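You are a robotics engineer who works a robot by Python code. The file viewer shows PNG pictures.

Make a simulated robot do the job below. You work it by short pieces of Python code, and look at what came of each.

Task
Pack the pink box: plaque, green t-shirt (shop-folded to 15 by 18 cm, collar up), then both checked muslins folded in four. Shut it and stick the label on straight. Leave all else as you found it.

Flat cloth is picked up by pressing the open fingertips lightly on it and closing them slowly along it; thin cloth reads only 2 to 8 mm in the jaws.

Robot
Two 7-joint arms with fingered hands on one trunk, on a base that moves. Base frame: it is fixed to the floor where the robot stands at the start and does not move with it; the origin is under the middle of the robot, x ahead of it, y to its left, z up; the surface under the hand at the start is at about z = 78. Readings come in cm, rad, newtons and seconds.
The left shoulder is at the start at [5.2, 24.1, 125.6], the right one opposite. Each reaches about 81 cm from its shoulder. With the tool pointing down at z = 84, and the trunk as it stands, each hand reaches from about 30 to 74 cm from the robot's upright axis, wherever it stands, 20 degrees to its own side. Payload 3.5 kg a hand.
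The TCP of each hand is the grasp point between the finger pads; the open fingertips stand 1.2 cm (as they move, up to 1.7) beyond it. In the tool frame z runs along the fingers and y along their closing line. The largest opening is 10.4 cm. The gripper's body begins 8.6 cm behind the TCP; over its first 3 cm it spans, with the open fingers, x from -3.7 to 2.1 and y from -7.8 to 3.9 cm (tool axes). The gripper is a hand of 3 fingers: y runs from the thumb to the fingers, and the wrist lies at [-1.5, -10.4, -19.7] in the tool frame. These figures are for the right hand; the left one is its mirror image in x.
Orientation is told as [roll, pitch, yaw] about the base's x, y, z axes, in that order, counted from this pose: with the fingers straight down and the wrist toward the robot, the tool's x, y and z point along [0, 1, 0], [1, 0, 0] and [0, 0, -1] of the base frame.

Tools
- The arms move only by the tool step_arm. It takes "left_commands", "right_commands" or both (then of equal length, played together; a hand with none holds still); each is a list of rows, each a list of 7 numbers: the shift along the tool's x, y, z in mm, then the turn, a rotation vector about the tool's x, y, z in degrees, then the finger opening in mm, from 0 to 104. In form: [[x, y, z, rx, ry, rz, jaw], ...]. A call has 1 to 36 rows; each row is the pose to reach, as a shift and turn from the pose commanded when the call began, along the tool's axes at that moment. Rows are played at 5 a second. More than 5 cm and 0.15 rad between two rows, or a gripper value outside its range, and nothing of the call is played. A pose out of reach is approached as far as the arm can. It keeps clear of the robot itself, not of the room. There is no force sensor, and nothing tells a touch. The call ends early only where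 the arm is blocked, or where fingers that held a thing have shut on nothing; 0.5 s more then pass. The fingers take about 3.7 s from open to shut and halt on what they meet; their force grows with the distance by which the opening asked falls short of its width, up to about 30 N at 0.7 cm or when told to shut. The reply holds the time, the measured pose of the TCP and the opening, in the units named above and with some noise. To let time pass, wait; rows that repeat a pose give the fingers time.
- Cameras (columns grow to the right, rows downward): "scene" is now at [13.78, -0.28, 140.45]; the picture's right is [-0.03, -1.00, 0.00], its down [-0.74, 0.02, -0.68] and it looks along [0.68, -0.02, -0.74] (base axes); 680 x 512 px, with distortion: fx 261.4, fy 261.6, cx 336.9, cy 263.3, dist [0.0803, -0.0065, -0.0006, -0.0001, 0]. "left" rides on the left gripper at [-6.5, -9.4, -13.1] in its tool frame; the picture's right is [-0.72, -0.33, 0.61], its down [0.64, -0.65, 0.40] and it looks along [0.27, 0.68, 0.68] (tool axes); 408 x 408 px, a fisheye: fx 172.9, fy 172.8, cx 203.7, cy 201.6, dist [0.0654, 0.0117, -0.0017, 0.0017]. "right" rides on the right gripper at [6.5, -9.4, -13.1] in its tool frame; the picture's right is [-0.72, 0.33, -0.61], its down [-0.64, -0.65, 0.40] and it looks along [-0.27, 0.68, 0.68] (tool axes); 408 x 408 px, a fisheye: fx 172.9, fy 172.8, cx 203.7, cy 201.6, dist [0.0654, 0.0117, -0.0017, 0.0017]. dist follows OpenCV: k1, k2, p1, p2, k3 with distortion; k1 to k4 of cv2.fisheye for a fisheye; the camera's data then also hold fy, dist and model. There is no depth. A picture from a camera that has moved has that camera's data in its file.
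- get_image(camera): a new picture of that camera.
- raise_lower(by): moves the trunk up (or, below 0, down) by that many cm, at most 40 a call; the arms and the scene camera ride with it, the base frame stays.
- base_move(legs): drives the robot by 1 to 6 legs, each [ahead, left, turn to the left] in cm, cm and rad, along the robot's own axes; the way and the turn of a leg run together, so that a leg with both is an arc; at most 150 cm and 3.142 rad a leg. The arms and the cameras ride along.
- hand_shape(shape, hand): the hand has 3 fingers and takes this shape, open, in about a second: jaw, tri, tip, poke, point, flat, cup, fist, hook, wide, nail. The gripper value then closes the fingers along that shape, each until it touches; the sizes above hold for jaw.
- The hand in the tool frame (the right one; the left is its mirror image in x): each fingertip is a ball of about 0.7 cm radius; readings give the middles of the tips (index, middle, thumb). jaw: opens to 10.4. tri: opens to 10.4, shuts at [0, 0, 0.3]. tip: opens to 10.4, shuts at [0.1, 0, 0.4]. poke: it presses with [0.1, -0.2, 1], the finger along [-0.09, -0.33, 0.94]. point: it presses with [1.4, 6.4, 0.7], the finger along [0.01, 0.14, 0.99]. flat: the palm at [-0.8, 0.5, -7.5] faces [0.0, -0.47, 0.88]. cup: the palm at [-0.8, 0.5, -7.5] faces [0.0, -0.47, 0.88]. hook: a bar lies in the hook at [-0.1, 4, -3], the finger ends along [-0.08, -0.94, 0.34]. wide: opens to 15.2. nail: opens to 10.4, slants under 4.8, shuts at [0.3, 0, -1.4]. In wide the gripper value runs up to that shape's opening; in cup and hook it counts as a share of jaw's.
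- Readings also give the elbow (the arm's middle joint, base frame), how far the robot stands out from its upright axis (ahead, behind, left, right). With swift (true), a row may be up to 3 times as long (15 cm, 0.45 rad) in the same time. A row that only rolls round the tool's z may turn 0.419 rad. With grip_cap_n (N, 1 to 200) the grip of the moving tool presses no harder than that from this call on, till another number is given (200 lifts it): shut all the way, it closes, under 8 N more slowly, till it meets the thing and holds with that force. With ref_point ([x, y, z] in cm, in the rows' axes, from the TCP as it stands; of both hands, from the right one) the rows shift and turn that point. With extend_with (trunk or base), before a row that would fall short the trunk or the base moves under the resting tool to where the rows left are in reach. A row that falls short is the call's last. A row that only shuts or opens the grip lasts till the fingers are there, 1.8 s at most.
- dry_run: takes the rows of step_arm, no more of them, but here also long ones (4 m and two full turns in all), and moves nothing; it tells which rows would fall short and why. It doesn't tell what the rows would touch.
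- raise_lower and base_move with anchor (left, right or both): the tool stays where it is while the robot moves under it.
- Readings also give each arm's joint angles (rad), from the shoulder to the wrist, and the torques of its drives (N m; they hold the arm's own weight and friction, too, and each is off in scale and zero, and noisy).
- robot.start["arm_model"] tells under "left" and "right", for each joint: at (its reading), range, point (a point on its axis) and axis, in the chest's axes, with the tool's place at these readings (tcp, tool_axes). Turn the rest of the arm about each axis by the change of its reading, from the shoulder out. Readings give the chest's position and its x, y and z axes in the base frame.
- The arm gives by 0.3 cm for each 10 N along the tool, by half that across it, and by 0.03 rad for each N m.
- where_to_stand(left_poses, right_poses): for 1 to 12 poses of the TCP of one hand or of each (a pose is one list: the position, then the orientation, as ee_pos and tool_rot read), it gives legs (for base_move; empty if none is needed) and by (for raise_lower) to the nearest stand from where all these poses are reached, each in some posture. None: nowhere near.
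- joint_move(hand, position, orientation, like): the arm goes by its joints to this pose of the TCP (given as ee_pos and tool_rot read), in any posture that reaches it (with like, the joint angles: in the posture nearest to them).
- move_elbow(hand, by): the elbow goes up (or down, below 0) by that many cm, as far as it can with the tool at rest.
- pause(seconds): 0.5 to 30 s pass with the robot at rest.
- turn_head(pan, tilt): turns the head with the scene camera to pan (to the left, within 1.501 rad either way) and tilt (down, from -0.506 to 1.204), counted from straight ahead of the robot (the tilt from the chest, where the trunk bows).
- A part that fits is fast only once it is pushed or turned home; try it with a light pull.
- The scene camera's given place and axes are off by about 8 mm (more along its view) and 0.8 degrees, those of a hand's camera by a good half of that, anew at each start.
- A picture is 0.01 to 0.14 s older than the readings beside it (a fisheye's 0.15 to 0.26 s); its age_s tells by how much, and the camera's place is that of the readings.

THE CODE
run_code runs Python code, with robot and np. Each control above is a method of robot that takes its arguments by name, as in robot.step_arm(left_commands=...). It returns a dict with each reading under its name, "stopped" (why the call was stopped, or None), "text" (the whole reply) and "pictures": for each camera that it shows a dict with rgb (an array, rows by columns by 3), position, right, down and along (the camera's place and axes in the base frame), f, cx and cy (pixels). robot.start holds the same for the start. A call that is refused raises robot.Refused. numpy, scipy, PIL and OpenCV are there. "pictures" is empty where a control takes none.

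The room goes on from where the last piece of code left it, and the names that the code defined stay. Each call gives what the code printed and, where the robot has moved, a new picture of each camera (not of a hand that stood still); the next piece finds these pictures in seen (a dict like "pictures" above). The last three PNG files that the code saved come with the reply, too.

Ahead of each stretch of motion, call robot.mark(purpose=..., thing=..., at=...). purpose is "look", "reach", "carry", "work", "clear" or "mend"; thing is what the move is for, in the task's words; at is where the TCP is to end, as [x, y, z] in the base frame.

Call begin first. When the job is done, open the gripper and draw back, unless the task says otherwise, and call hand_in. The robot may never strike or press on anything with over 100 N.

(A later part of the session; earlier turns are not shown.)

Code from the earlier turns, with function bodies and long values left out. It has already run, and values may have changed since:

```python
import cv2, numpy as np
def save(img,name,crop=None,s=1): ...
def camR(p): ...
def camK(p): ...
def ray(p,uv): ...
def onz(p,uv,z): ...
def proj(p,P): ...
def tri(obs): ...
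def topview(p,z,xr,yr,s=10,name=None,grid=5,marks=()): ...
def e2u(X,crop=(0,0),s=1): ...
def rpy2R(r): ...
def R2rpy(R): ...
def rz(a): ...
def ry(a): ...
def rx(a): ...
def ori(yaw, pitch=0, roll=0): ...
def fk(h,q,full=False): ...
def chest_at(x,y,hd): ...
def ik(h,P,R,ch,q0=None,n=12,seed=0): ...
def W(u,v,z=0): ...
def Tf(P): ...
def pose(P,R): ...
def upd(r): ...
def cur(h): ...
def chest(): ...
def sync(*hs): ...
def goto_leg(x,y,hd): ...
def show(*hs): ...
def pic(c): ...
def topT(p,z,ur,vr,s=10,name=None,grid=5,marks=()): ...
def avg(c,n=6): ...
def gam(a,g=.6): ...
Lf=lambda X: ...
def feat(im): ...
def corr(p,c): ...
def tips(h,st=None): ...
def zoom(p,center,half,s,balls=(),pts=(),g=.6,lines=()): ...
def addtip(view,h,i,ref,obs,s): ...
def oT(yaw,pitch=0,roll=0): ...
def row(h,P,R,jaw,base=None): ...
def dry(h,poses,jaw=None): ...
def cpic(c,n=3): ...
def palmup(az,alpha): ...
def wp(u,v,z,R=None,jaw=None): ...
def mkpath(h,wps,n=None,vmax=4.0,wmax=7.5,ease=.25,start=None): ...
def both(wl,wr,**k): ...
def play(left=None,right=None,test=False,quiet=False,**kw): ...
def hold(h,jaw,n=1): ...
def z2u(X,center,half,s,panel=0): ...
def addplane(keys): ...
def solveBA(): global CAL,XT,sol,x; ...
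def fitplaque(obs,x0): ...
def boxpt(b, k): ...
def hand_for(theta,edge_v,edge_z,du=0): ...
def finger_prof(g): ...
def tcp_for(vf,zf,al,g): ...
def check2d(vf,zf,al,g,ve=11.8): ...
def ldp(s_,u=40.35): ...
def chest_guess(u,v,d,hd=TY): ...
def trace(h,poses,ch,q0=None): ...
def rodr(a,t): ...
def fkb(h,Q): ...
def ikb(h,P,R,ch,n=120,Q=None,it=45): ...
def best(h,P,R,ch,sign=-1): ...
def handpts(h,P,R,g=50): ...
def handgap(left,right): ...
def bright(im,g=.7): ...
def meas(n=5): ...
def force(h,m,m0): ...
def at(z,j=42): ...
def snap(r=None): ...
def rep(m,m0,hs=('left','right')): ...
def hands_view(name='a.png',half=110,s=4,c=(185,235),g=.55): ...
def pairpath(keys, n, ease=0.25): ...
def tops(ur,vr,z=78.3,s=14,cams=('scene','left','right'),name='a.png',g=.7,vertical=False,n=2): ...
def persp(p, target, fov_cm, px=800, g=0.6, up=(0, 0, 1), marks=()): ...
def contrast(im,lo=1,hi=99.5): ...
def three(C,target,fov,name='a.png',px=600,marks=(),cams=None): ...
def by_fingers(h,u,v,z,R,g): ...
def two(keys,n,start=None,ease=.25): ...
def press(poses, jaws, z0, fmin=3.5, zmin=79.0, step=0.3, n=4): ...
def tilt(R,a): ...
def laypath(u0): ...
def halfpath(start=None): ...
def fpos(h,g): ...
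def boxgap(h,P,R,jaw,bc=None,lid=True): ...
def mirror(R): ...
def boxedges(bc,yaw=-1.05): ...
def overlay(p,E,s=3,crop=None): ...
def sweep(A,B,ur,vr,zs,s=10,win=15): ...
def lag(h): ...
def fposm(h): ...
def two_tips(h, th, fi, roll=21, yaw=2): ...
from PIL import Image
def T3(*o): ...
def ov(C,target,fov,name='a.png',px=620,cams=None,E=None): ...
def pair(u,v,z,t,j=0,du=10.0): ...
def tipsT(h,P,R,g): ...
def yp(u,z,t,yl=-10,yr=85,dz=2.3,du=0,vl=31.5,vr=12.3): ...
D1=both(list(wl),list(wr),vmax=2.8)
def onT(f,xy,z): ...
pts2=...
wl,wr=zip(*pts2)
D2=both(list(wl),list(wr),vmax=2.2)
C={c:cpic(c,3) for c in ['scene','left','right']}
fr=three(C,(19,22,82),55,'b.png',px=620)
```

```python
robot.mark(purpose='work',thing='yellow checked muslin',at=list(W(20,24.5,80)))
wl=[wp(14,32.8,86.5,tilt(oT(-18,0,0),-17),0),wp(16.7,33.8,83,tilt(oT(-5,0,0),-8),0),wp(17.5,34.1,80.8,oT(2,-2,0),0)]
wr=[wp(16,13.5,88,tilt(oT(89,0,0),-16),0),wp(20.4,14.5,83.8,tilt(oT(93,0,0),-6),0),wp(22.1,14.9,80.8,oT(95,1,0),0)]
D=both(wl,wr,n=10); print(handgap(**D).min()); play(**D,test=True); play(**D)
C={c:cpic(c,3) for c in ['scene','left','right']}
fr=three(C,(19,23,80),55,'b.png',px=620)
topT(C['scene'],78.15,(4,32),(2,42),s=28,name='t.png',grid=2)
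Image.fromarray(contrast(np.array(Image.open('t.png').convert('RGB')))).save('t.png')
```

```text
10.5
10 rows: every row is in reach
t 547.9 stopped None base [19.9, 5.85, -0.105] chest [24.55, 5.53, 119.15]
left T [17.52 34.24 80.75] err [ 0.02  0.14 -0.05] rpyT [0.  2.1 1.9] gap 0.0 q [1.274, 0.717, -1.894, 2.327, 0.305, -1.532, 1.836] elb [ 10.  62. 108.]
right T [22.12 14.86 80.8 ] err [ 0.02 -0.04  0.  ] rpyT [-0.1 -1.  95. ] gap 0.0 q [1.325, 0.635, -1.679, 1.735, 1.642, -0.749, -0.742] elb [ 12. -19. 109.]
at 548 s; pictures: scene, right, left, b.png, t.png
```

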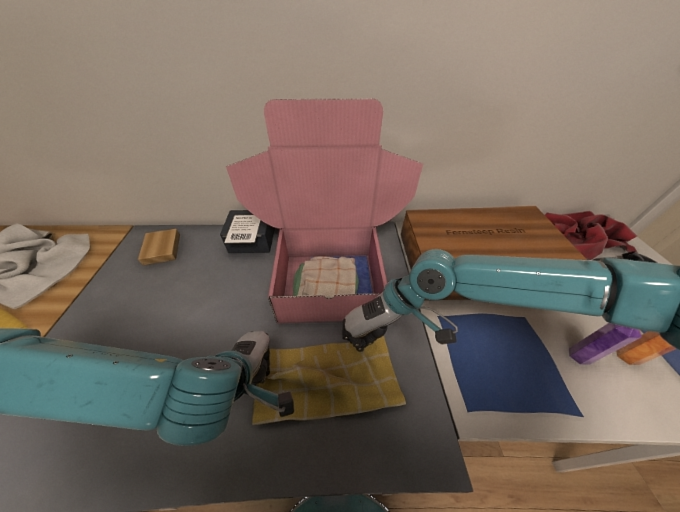

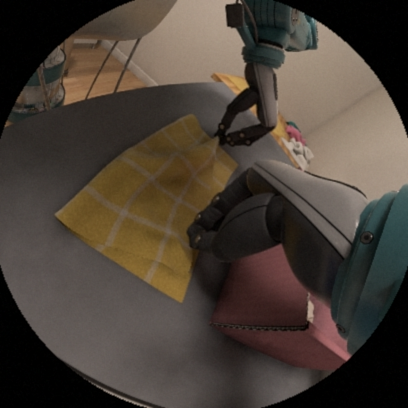

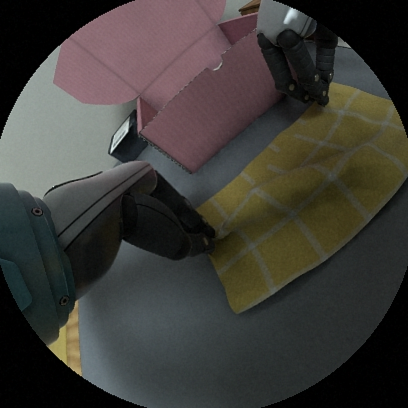

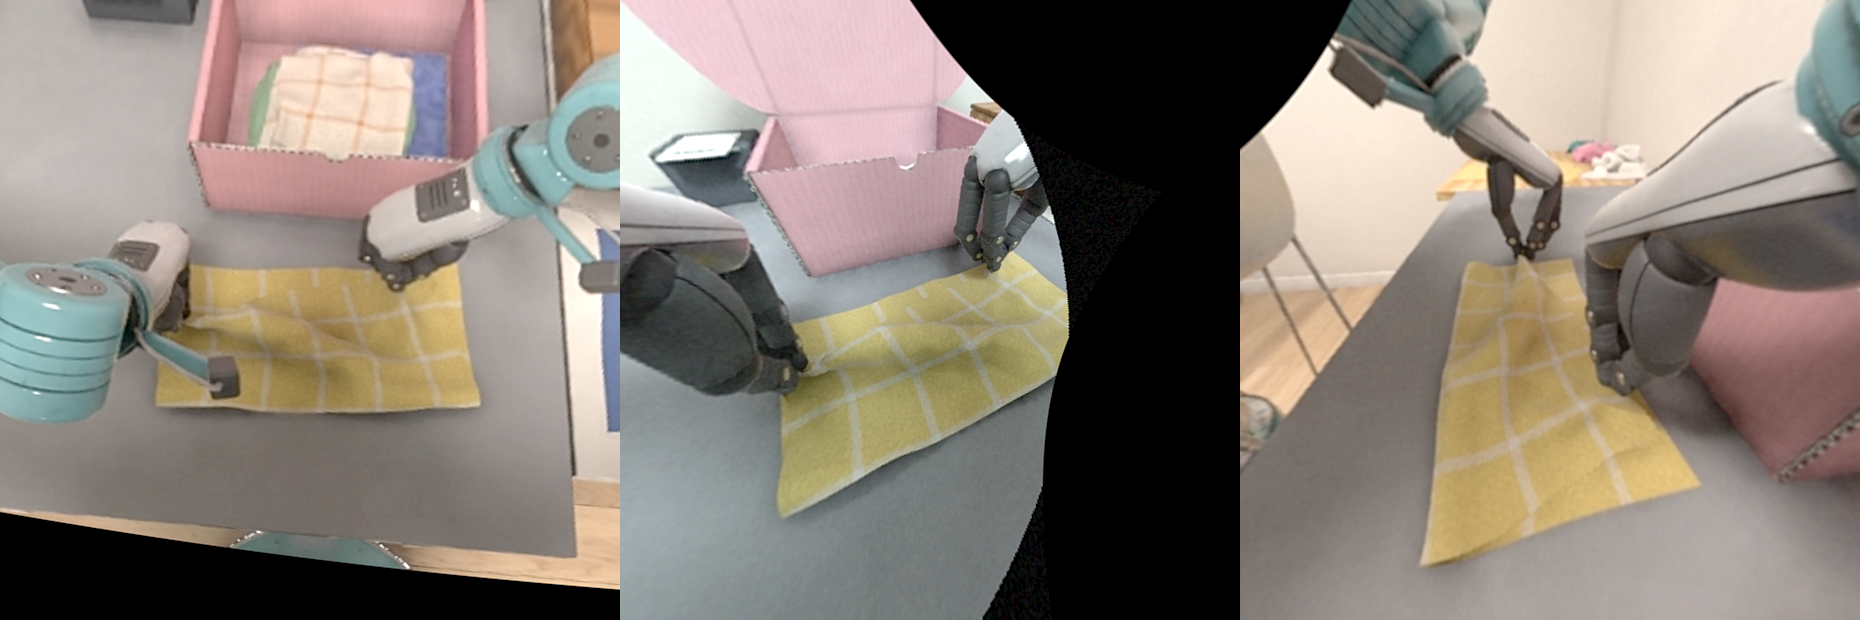

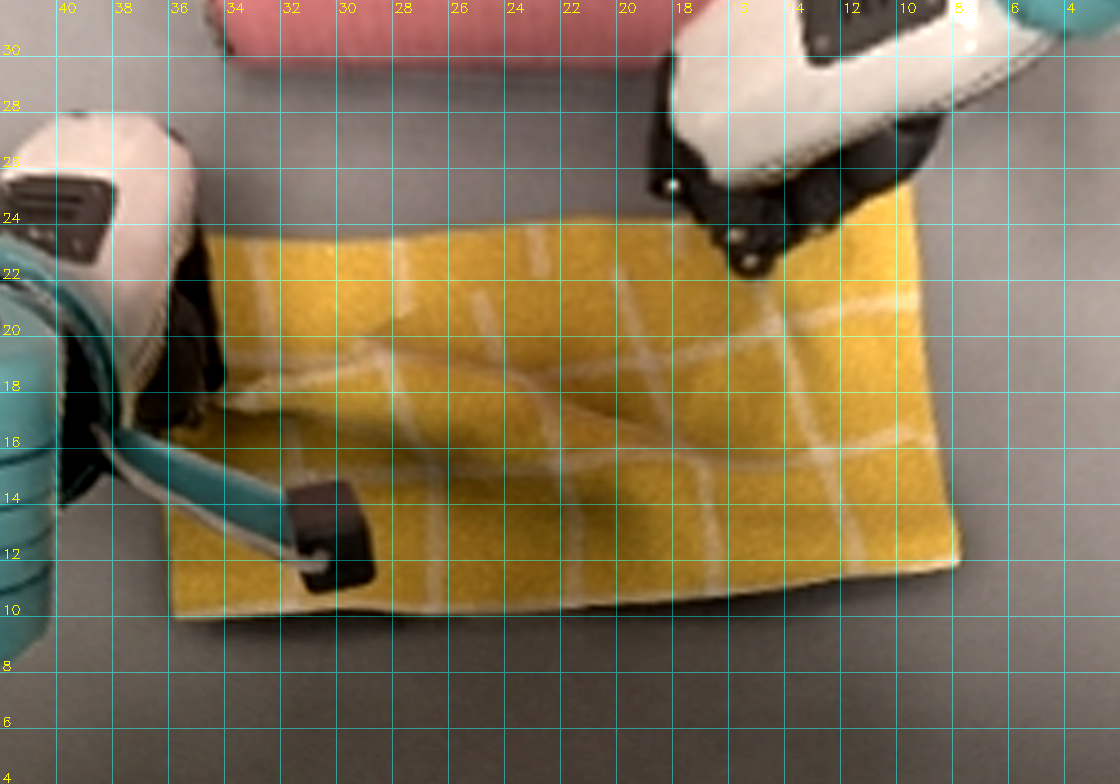

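```python
D=both([wp(18.0,34.2,79.7,oT(3,0,0),0)],[wp(22.6,13.0,79.8,oT(95,1,0),0)],n=3); play(**D,quiet=True)
robot.mark(purpose='clear',thing='yellow checked muslin',at=list(W(21,23,85)))
D=both([wp(19.0,34.3,79.55,oT(3,0,0),18),wp(19.9,34.4,79.55,oT(3,0,0),36)],[wp(22.6,12.6,79.6,oT(95,1,0),16),wp(22.7,12.2,79.6,oT(95,1,0),32)],n=6)
print([round(r[2]) for r in D['left']]); play(**D,quiet=True)
D=both([wp(20.2,34.3,81,oT(3,0,0),40),wp(18.5,33,85.5,oT(-15,0,0),46)],[wp(22.7,12.2,81,oT(95,1,0),36),wp(22.7,14,85.5,oT(95,1,0),46)],n=5); play(**D)
C={c:cpic(c,3) for c in ['scene','left','right']}
fr=three(C,(19,23,80),55,'b.png',px=620)
topT(C['scene'],78.3,(4,32),(2,42),s=28,name='t.png',grid=2)
Image.fromarray(contrast(np.array(Image.open('t.png').convert('RGB')))).save('t.png')
```

```text
[3, 9, 17, 25, 33, 36]
t 552.3 stopped None base [19.9, 5.85, -0.105] chest [24.59, 5.53, 119.03]
left T [18.56 33.09 85.41] err [ 0.06  0.09 -0.09] rpyT [ -0.1  -0.2 -14.8] gap 4.63 q [1.435, 0.801, -1.894, 2.419, 0.38, -1.351, 1.587] elb [ 10.  64. 112.]
right T [22.71 13.98 85.56] err [ 0.01 -0.02  0.06] rpyT [-0.1 -0.9 95. ] gap 4.52 q [1.417, 0.688, -1.644, 1.812, 1.7, -0.822, -0.703] elb [ 12. -20. 111.]
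at 552 s; pictures: scene, right, left, b.png, t.png
```

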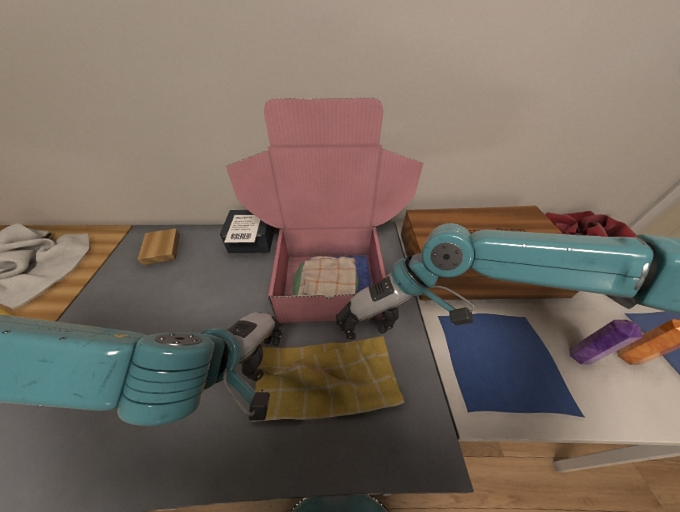

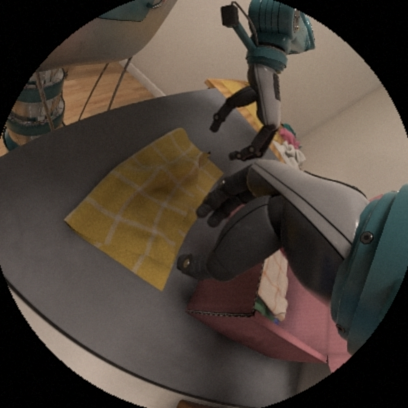

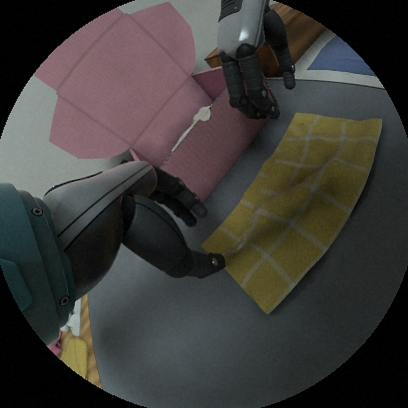

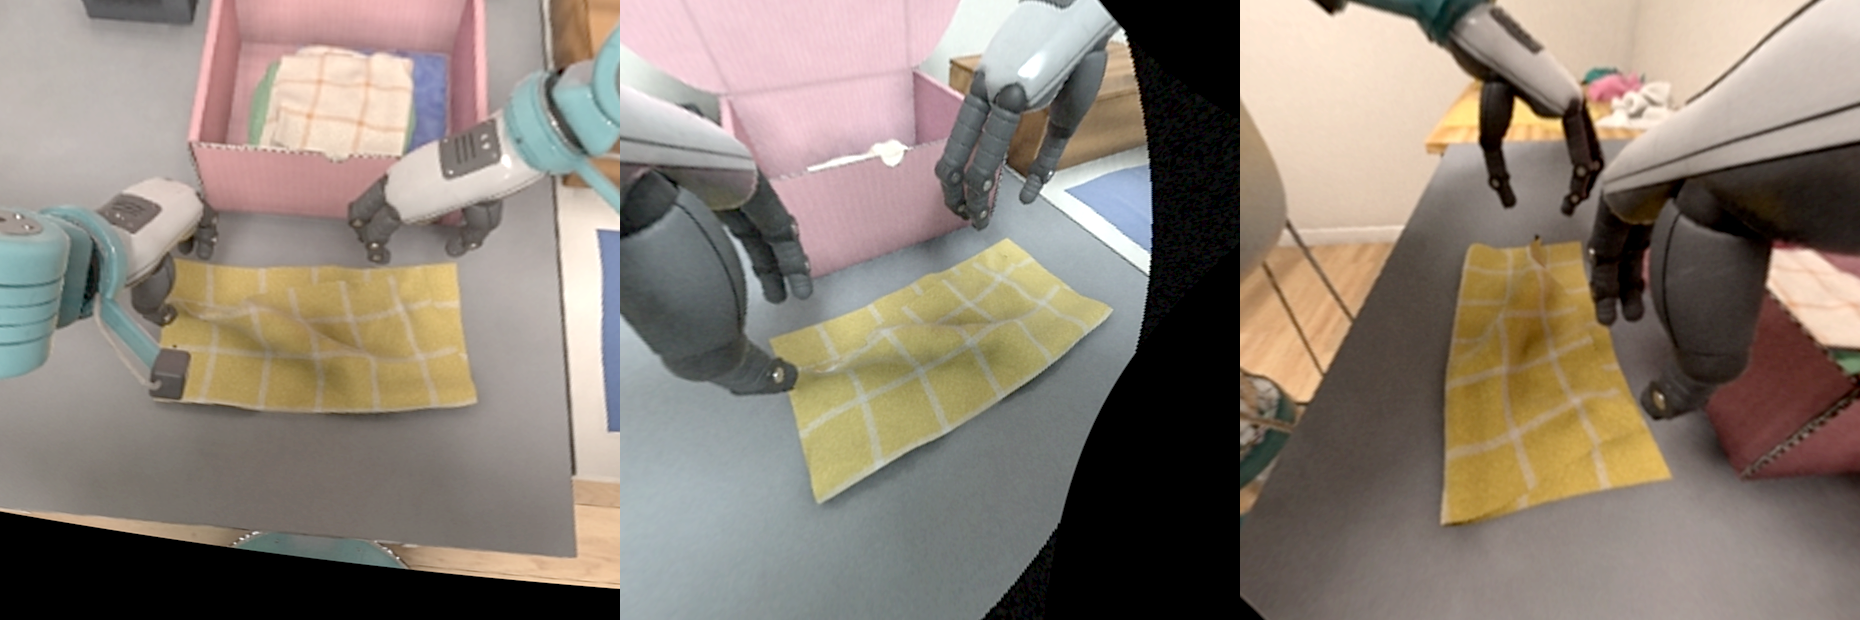

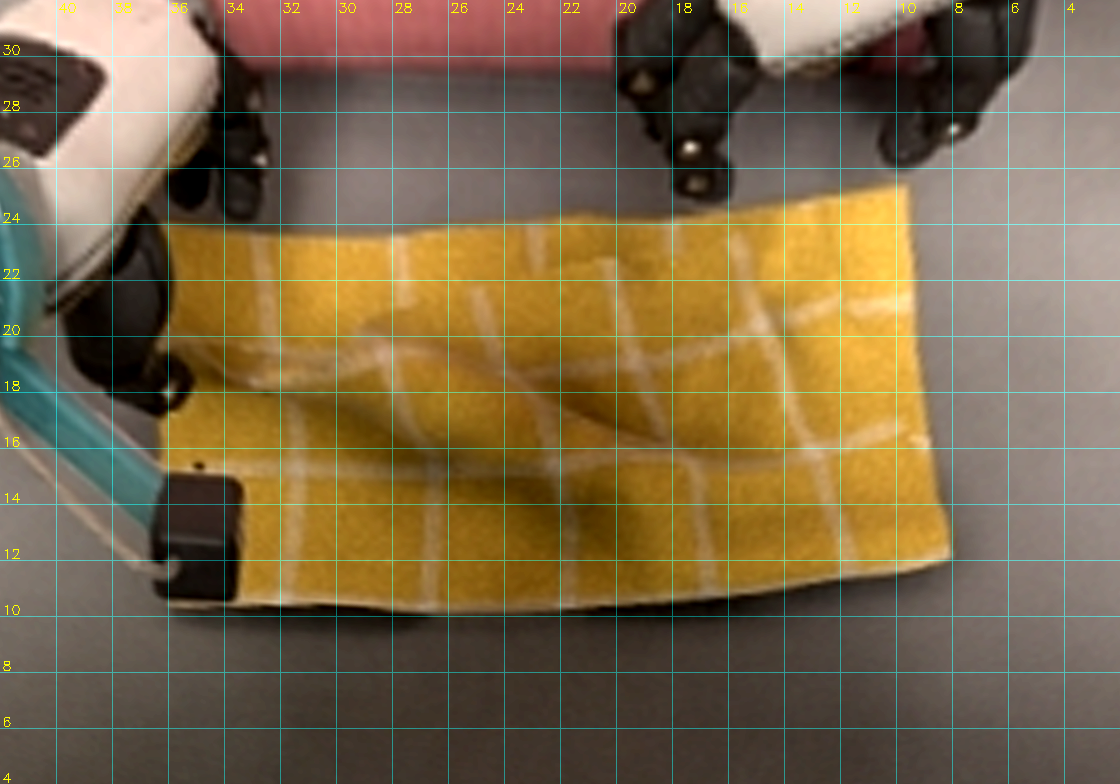

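```python
C={c:cpic(c,8) for c in ['scene','left','right']}
fr=three(C,(19,31,79),20,'b.png',px=620)
fr2=three(C,(19,31,79),30,'a.png',px=900,cams=['left'])
```

```text
at 552 s; pictures: b.png, a.png
```

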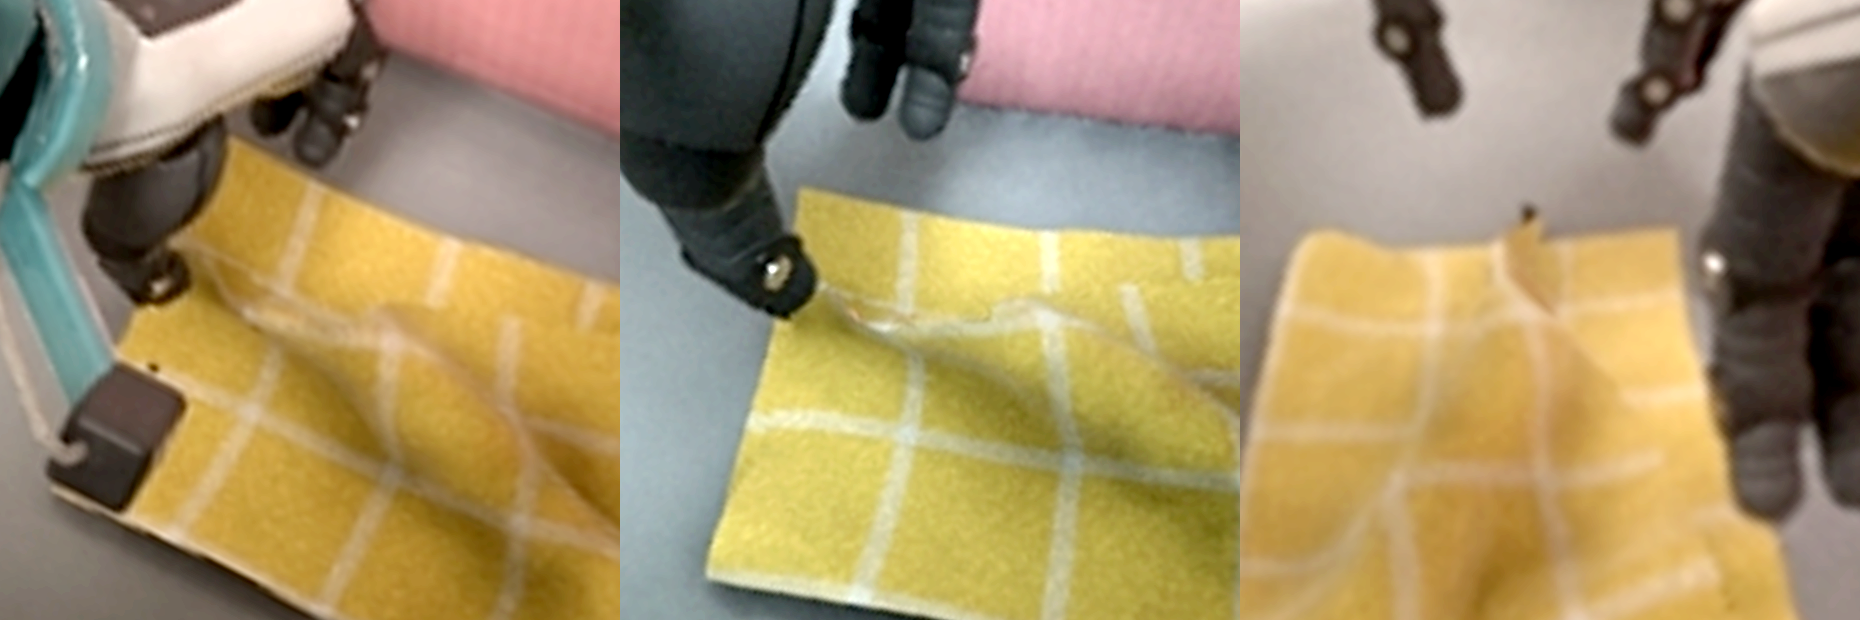

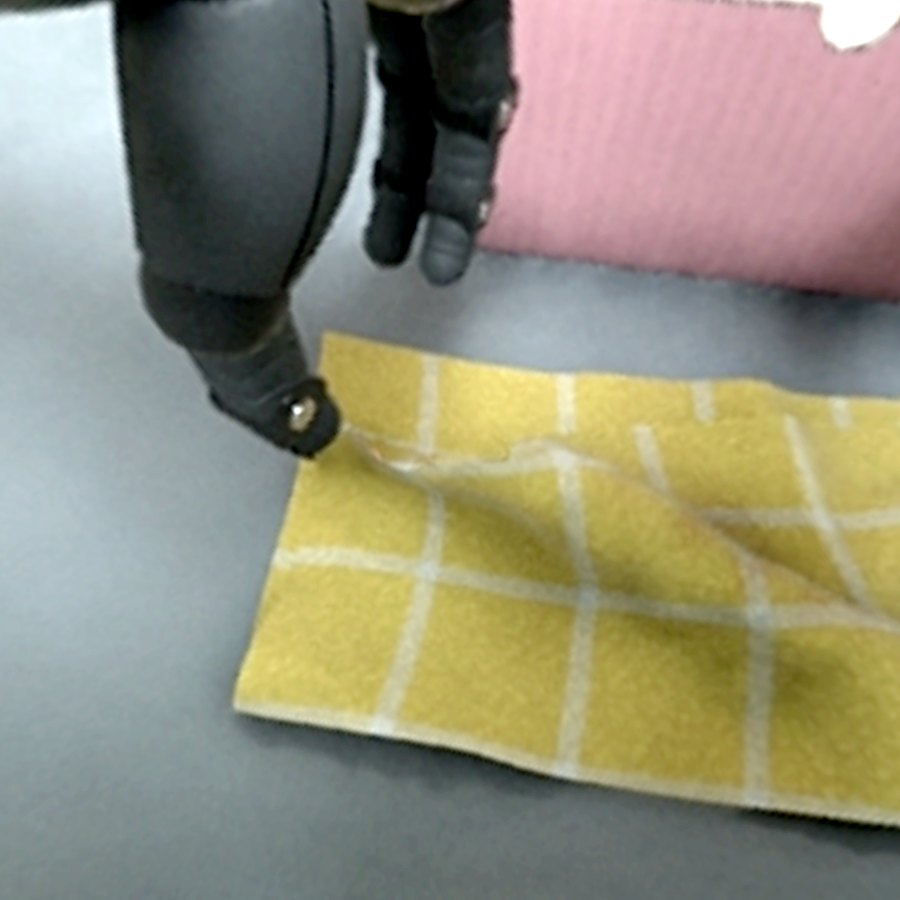

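```python
print('tip',T3(fr[0]((180,243)),fr[1]((822-620,288)),fr[2]((1528-1240,208))))
print('tip',T3(fr[0]((180,243)),fr[2]((1528-1240,208))))
print('stripe kink',T3(fr[0]((250,315)),fr[1]((885-620,328)),fr[2]((1497-1240,262))))
print('cross',T3(fr[0]((388,340)),fr[1]((1048-620,318)),fr[2]((1532-1240,310))))
print('cross2',T3(fr[0]((510,412)),fr[1]((1168-620,375)),fr[2]((1545-1240,472))))
print('cross low',T3(fr[0]((252,408)),fr[1]((910-620,435)),fr[2]((1432-1240,328))))
fz=three(C,(18.5,34,80),9,'b.png',px=620)
```

```text
tip (array([18.54, 34.82, 80.55]), array([0.62, 0.63, 0.06]))
tip (array([18.69, 35.43, 80.32]), array([0.2, 0.2]))
stripe kink (array([17.47, 32.23, 80.16]), array([0.22, 0.15, 0.12]))
cross (array([18.14, 27.71, 81.33]), array([0.27, 0.35, 0.18]))
cross2 (array([18.27, 23.61, 78.99]), array([0.22, 0.36, 0.18]))
cross low (array([15.17, 31.13, 78.34]), array([0.32, 0.31, 0.01]))
at 552 s; pictures: b.png
```

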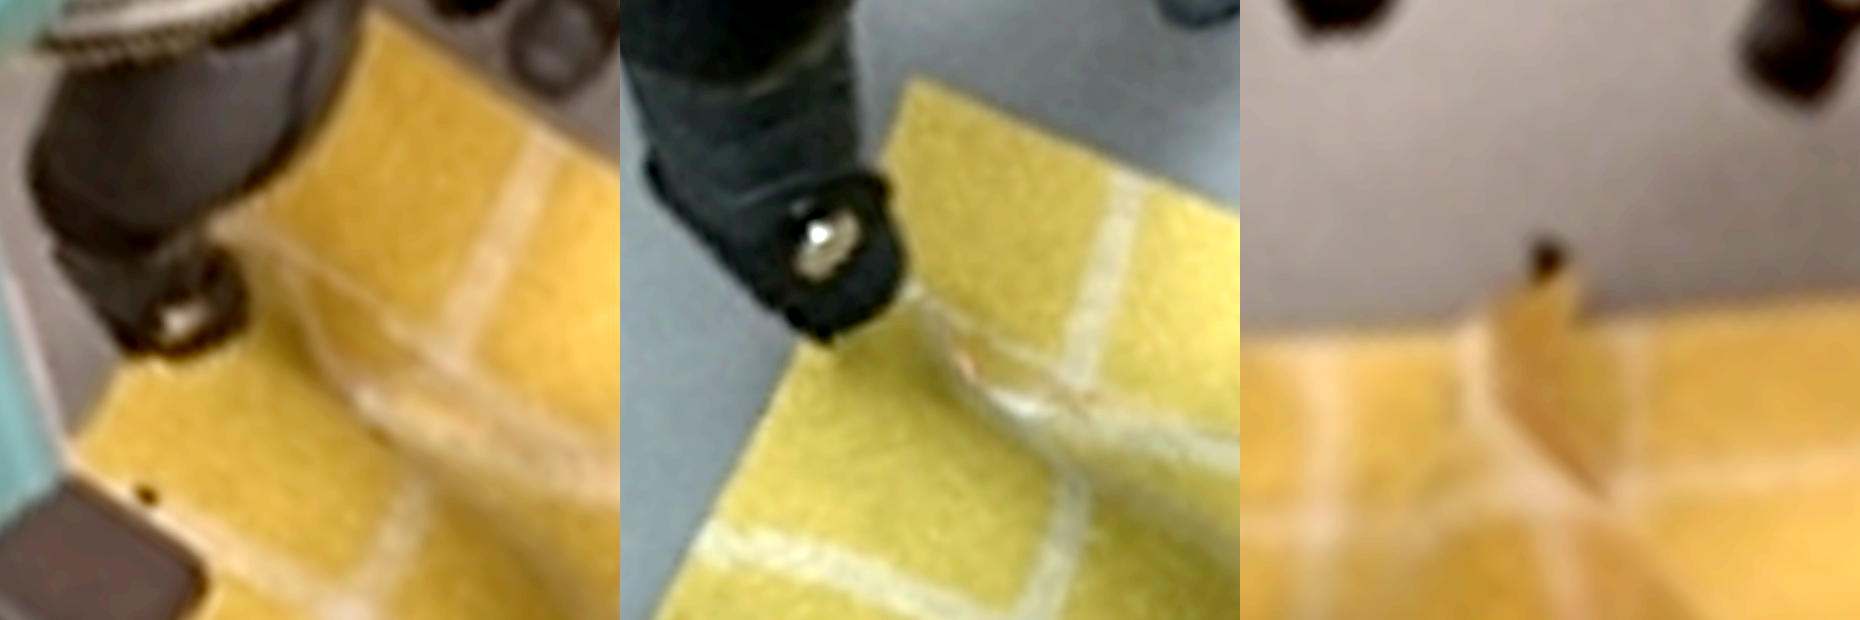

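```python
def tp(h,th,fi,roll=0):
    th=np.array(th,float); fi=np.array(fi,float); d=fi-th; L=np.linalg.norm(d); g=(L-1.45)*10
    yaw=np.degrees(np.arctan2(d[1],d[0])); p=np.degrees(np.arctan2(d[2],np.hypot(d[0],d[1])))+(.5 if h=='left' else 1.2)
    R=oT(yaw,p,roll); f=np.array([0,g/20+.72,.4])
    P=Tf(W(*fi)-R@f)
    return wp(*P,R,float(np.clip(g,0,104)))
print(tp('left',(12.8,34.2,78.9),(21.5,33.8,79.6)))
robot.mark(purpose='mend',thing='yellow checked muslin',at=list(W(15,34,79.6)))
w=[tp('left',(13.2,34.3,82.8),(21.8,33.6,82.8)),tp('left',(12.9,34.1,79.6),(21.6,33.7,80.0)),tp('left',(12.9,34.1,78.85),(21.5,33.7,79.5))]
pl=mkpath('left',w,n=6)
w2=[tp('left',(12.9,34.1,78.85),(u,33.75,79.5)) for u in np.linspace(21.0,16.0,11)]
pl2=[(W(*a[0]) if len(np.shape(a[0]))==1 and 0 else a[0],a[1],a[2]) for a in w2]
print([round(r[2]) for r in pl+pl2]); play(left=pl+pl2,test=True)
```

```text
(array([56.89, 15.77, 79.61]), array([[ 0.14,  0.99,  0.09],
       [ 0.99, -0.14, -0.01],
       [ 0.  ,  0.09, -1.  ]]), 72.87276463521111)
[49, 58, 68, 72, 72, 72, 67, 62, 57, 52, 47, 42, 37, 32, 27, 22, 17]
17 rows: every row is in reach
at 552 s; pictures: scene
```

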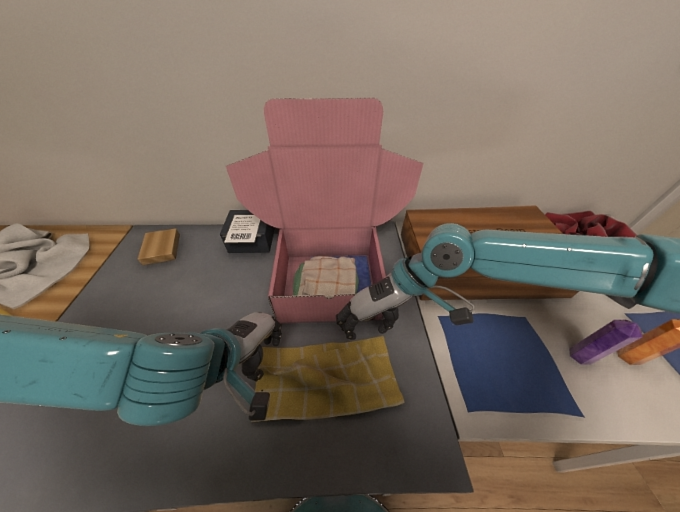

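```python
play(left=pl+pl2[:-1]); print(lag('left'),[Tf(t).round(2) for t in tips('left')])
C={c:cpic(c,5) for c in ['scene','left','right']}
fz=three(C,(18,33,79.5),16,'b.png',px=620)
```

```text
t 556.0 stopped None base [19.9, 5.85, -0.105] chest [24.56, 5.53, 119.1]
left T [14.65 34.04 79.52] err [ 0.01  0.11 -0.03] rpyT [ -0.1 -10.8  -5.2] gap 2.15 q [1.14, 0.726, -2.07, 2.395, -0.19, -1.607, 1.869] elb [  8.  63. 105.]
-0.033218783039700384 [array([16.23, 33.28, 79.53]), array([16.65, 34.95, 79.53]), array([12.98, 34.15, 79.  ])]
at 556 s; pictures: scene, left, b.png
```

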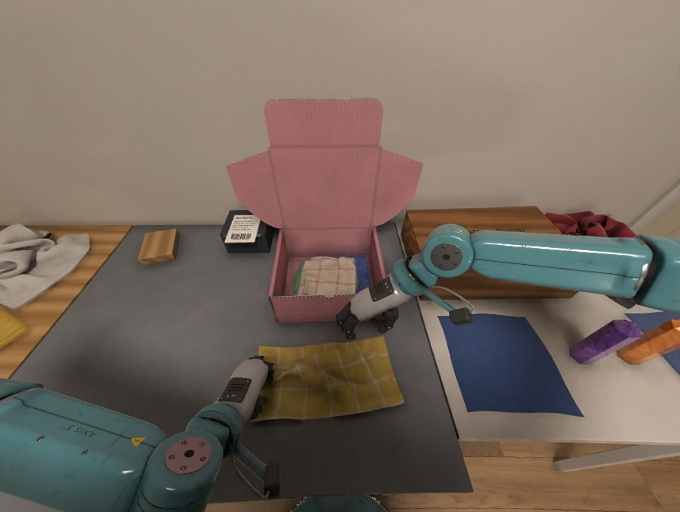

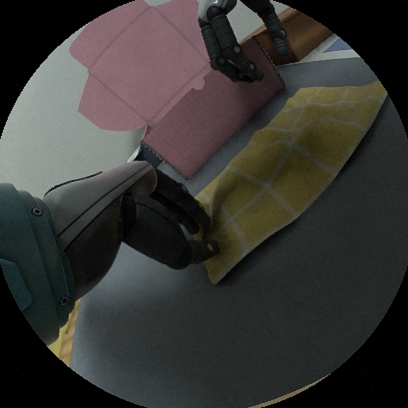

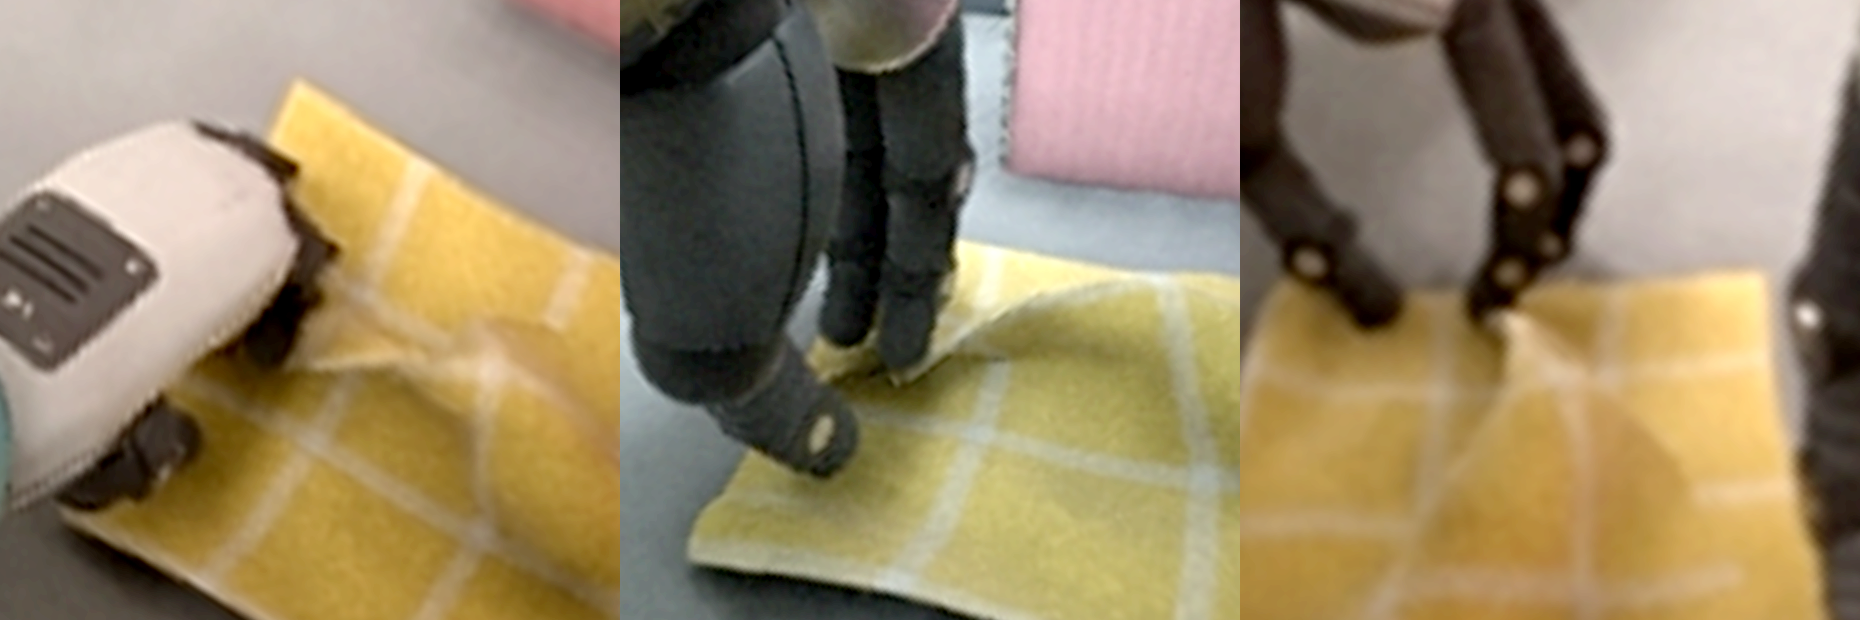

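```python
pl=[tp('left',(12.9,34.1,78.75),(16.5,33.8,79.2)),tp('left',(12.9,34.1,78.72),(16.5,33.8,78.95))]
pl+=[tp('left',(12.9,34.1,78.72),(u,33.8+.1*(u-16.5),z)) for u,z in zip(np.linspace(17,21,9),np.linspace(78.92,78.8,9))]
play(left=pl); print(lag('left'),[Tf(t).round(2) for t in tips('left')])
C={c:cpic(c,5) for c in ['scene','left','right']}
fz=three(C,(19,32,79.5),20,'b.png',px=620)
```

```text
t 559.0 stopped None base [19.9, 5.85, -0.105] chest [24.53, 5.53, 119.15]
left T [16.96 34.25 79.22] err [0.01 0.08 0.1 ] rpyT [-0.3 -0.6  1. ] gap 7.05 q [1.208, 0.717, -1.923, 2.314, 0.173, -1.532, 1.852] elb [  9.  63. 106.]
0.09532320350201928 [array([21.01, 33.79, 78.86]), array([20.92, 35.45, 78.96]), array([12.41, 34.15, 78.85])]
at 559 s; pictures: scene, left, b.png
```

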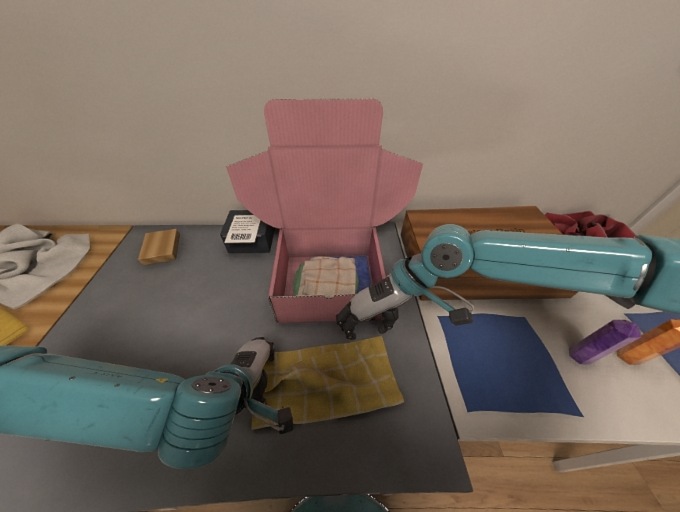

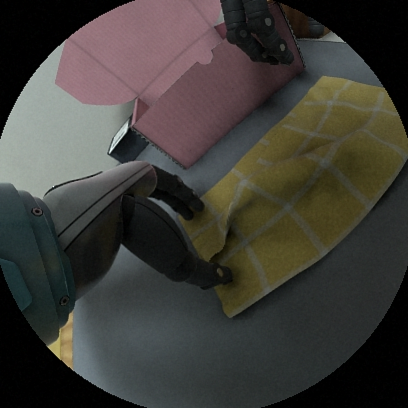

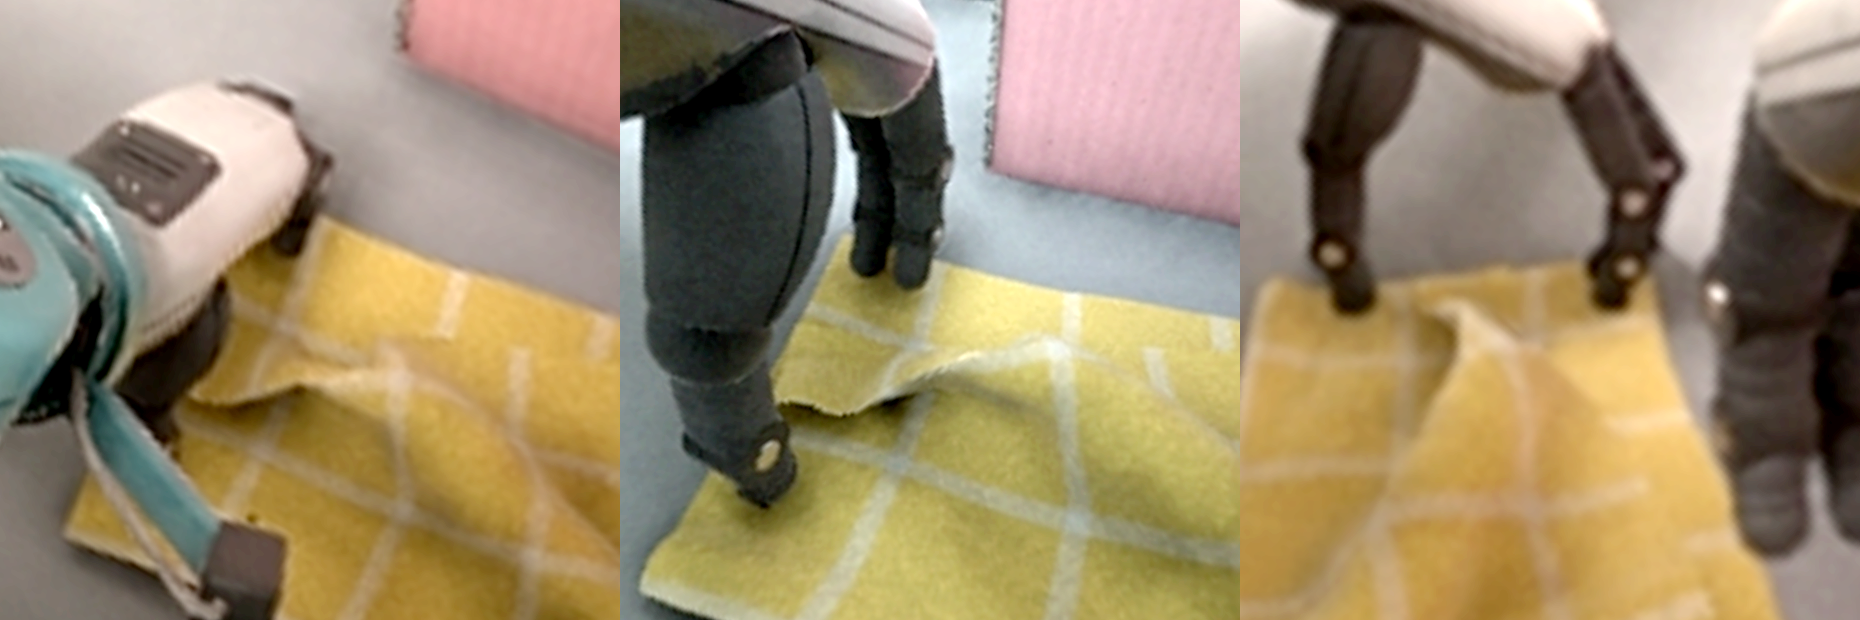

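```python
print('edge',T3(fz[0]((225,402)),fz[1]((842-620,412))))
th=np.linspace(12.9,22.0,13)
fi=np.maximum(21.0+.15*(th-12.9),th+3.0)
pl=[tp('left',(12.6,34.2,78.95),(21,34.3,79.3))]+[tp('left',(a,34.2+.03*(a-12.9),78.98),(b,34.3+.03*(a-12.9),79.5)) for a,b in zip(th,fi)]
print([round(r[2]) for r in pl],np.array([boxgap('left',*r) for r in pl]).min(0)); play(left=pl,test=True)
```

```text
edge (array([15.41, 33.37, 77.9 ]), array([0.08, 0.08]))
[70, 67, 60, 54, 47, 41, 35, 28, 22, 16, 16, 16, 16, 16] [ 1.49  1.49 22.83 22.36]
14 rows: every row is in reach
at 559 s; pictures: scene
```

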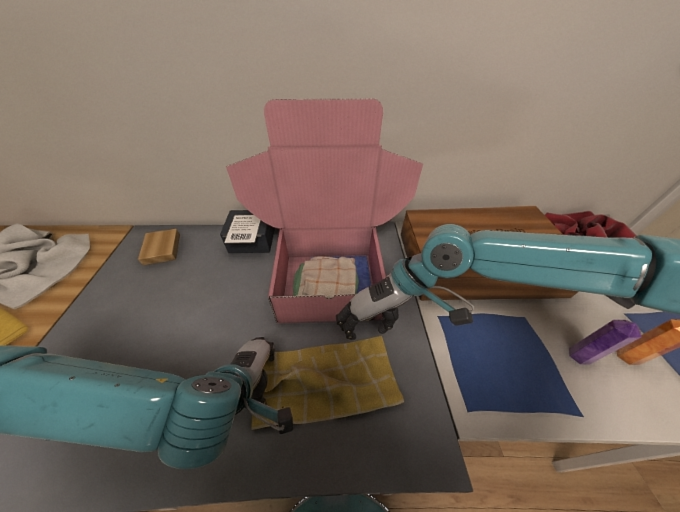

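```python
play(left=pl); print(lag('left'),[Tf(t).round(2) for t in tips('left')])
C={c:cpic(c,5) for c in ['scene','left','right']}
fz=three(C,(19,31,79.5),24,'b.png',px=620)
topT(C['scene'],78.3,(4,32),(2,42),s=28,name='t.png',grid=2)
Image.fromarray(contrast(np.array(Image.open('t.png').convert('RGB')))).save('t.png')
```

```text
t 562.3 stopped None base [19.9, 5.85, -0.105] chest [24.54, 5.53, 119.16]
left T [23.5  34.66 79.59] err [ 0.06  0.14 -0.03] rpyT [ -0.1 -10.2   2.1] gap 1.59 q [1.241, 0.698, -1.927, 2.178, 0.051, -1.466, 1.866] elb [ 10.  62. 107.]
-0.03132801116932171 [array([25.04, 34.09, 79.54]), array([25.05, 35.86, 79.55]), array([22.  , 34.58, 78.95])]
at 562 s; pictures: scene, left, b.png, t.png
```

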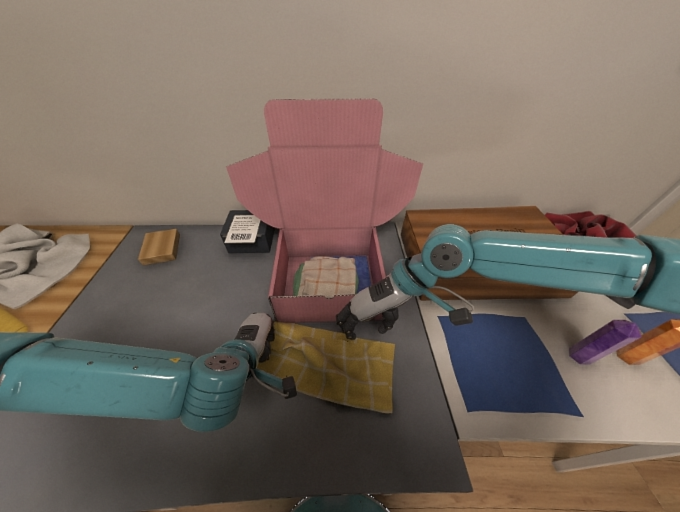

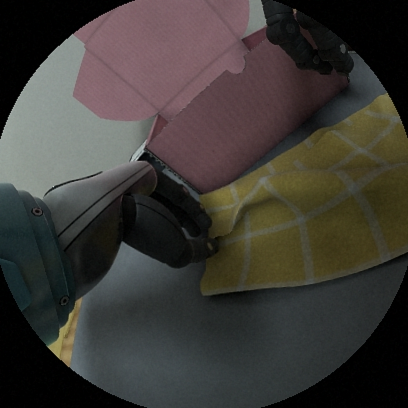

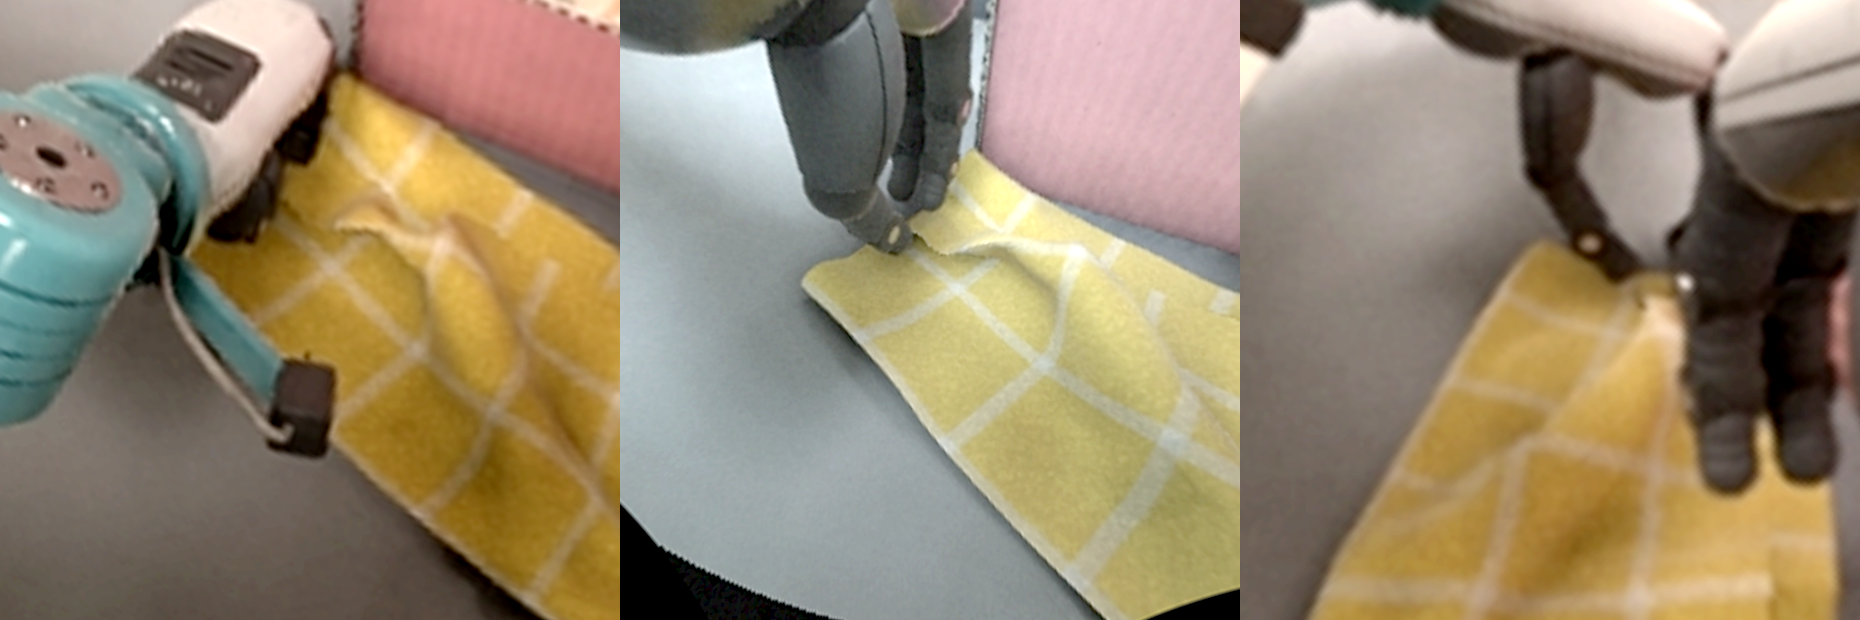

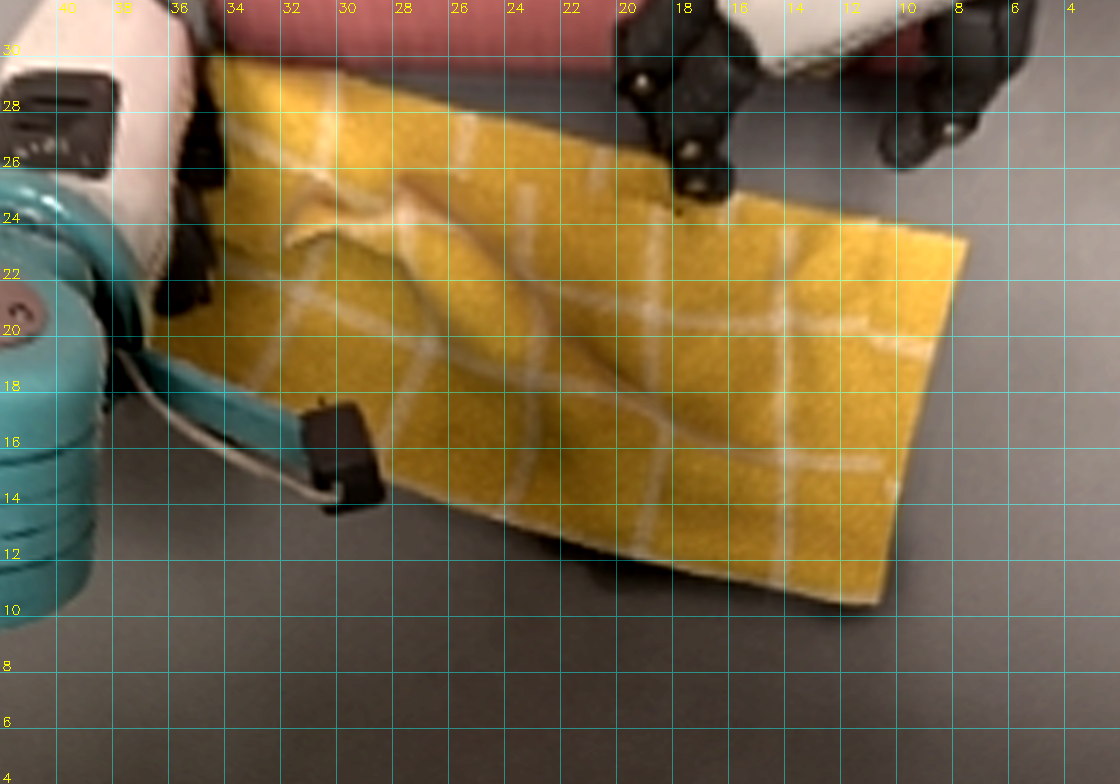

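```python
for xy in [(912,228),(940,252),(965,250),(1000,243)]: print(onT(fz[1],(xy[0]-620,xy[1]),78.8),onT(fz[1],(xy[0]-620,xy[1]),79.6))
print('fold corner',onT(fz[1],(803-620,283),78.4),onT(fz[1],(862-620,335),78.4),'far corner',onT(fz[1],(975-620,152),78.2))
print(T3(fz[0]((335,228)),fz[1]((960-620,250)),fz[2]((1640-1240,305))))
topT(C['left'],78.6,(14,32),(24,42),s=45,name='t.png',grid=2)
Image.fromarray(contrast(np.array(Image.open('t.png').convert('RGB')))).save('t.png')
```

```text
[23.4 34.2 78.8] [22.6 33.7 79.6]
[22.5 32.2 78.8] [21.8 31.9 79.6]
[23.2 31.3 78.8] [22.4 31.  79.6]
[24.3 30.  78.8] [23.5 29.8 79.6]
fold corner [18.4 37.  78.4] [17.3 33.2 78.4] far corner [31.7 34.2 78.2]
(array([22.67, 31.44, 79.27]), array([0.13, 0.12, 0.06]))
at 562 s; pictures: t.png
```

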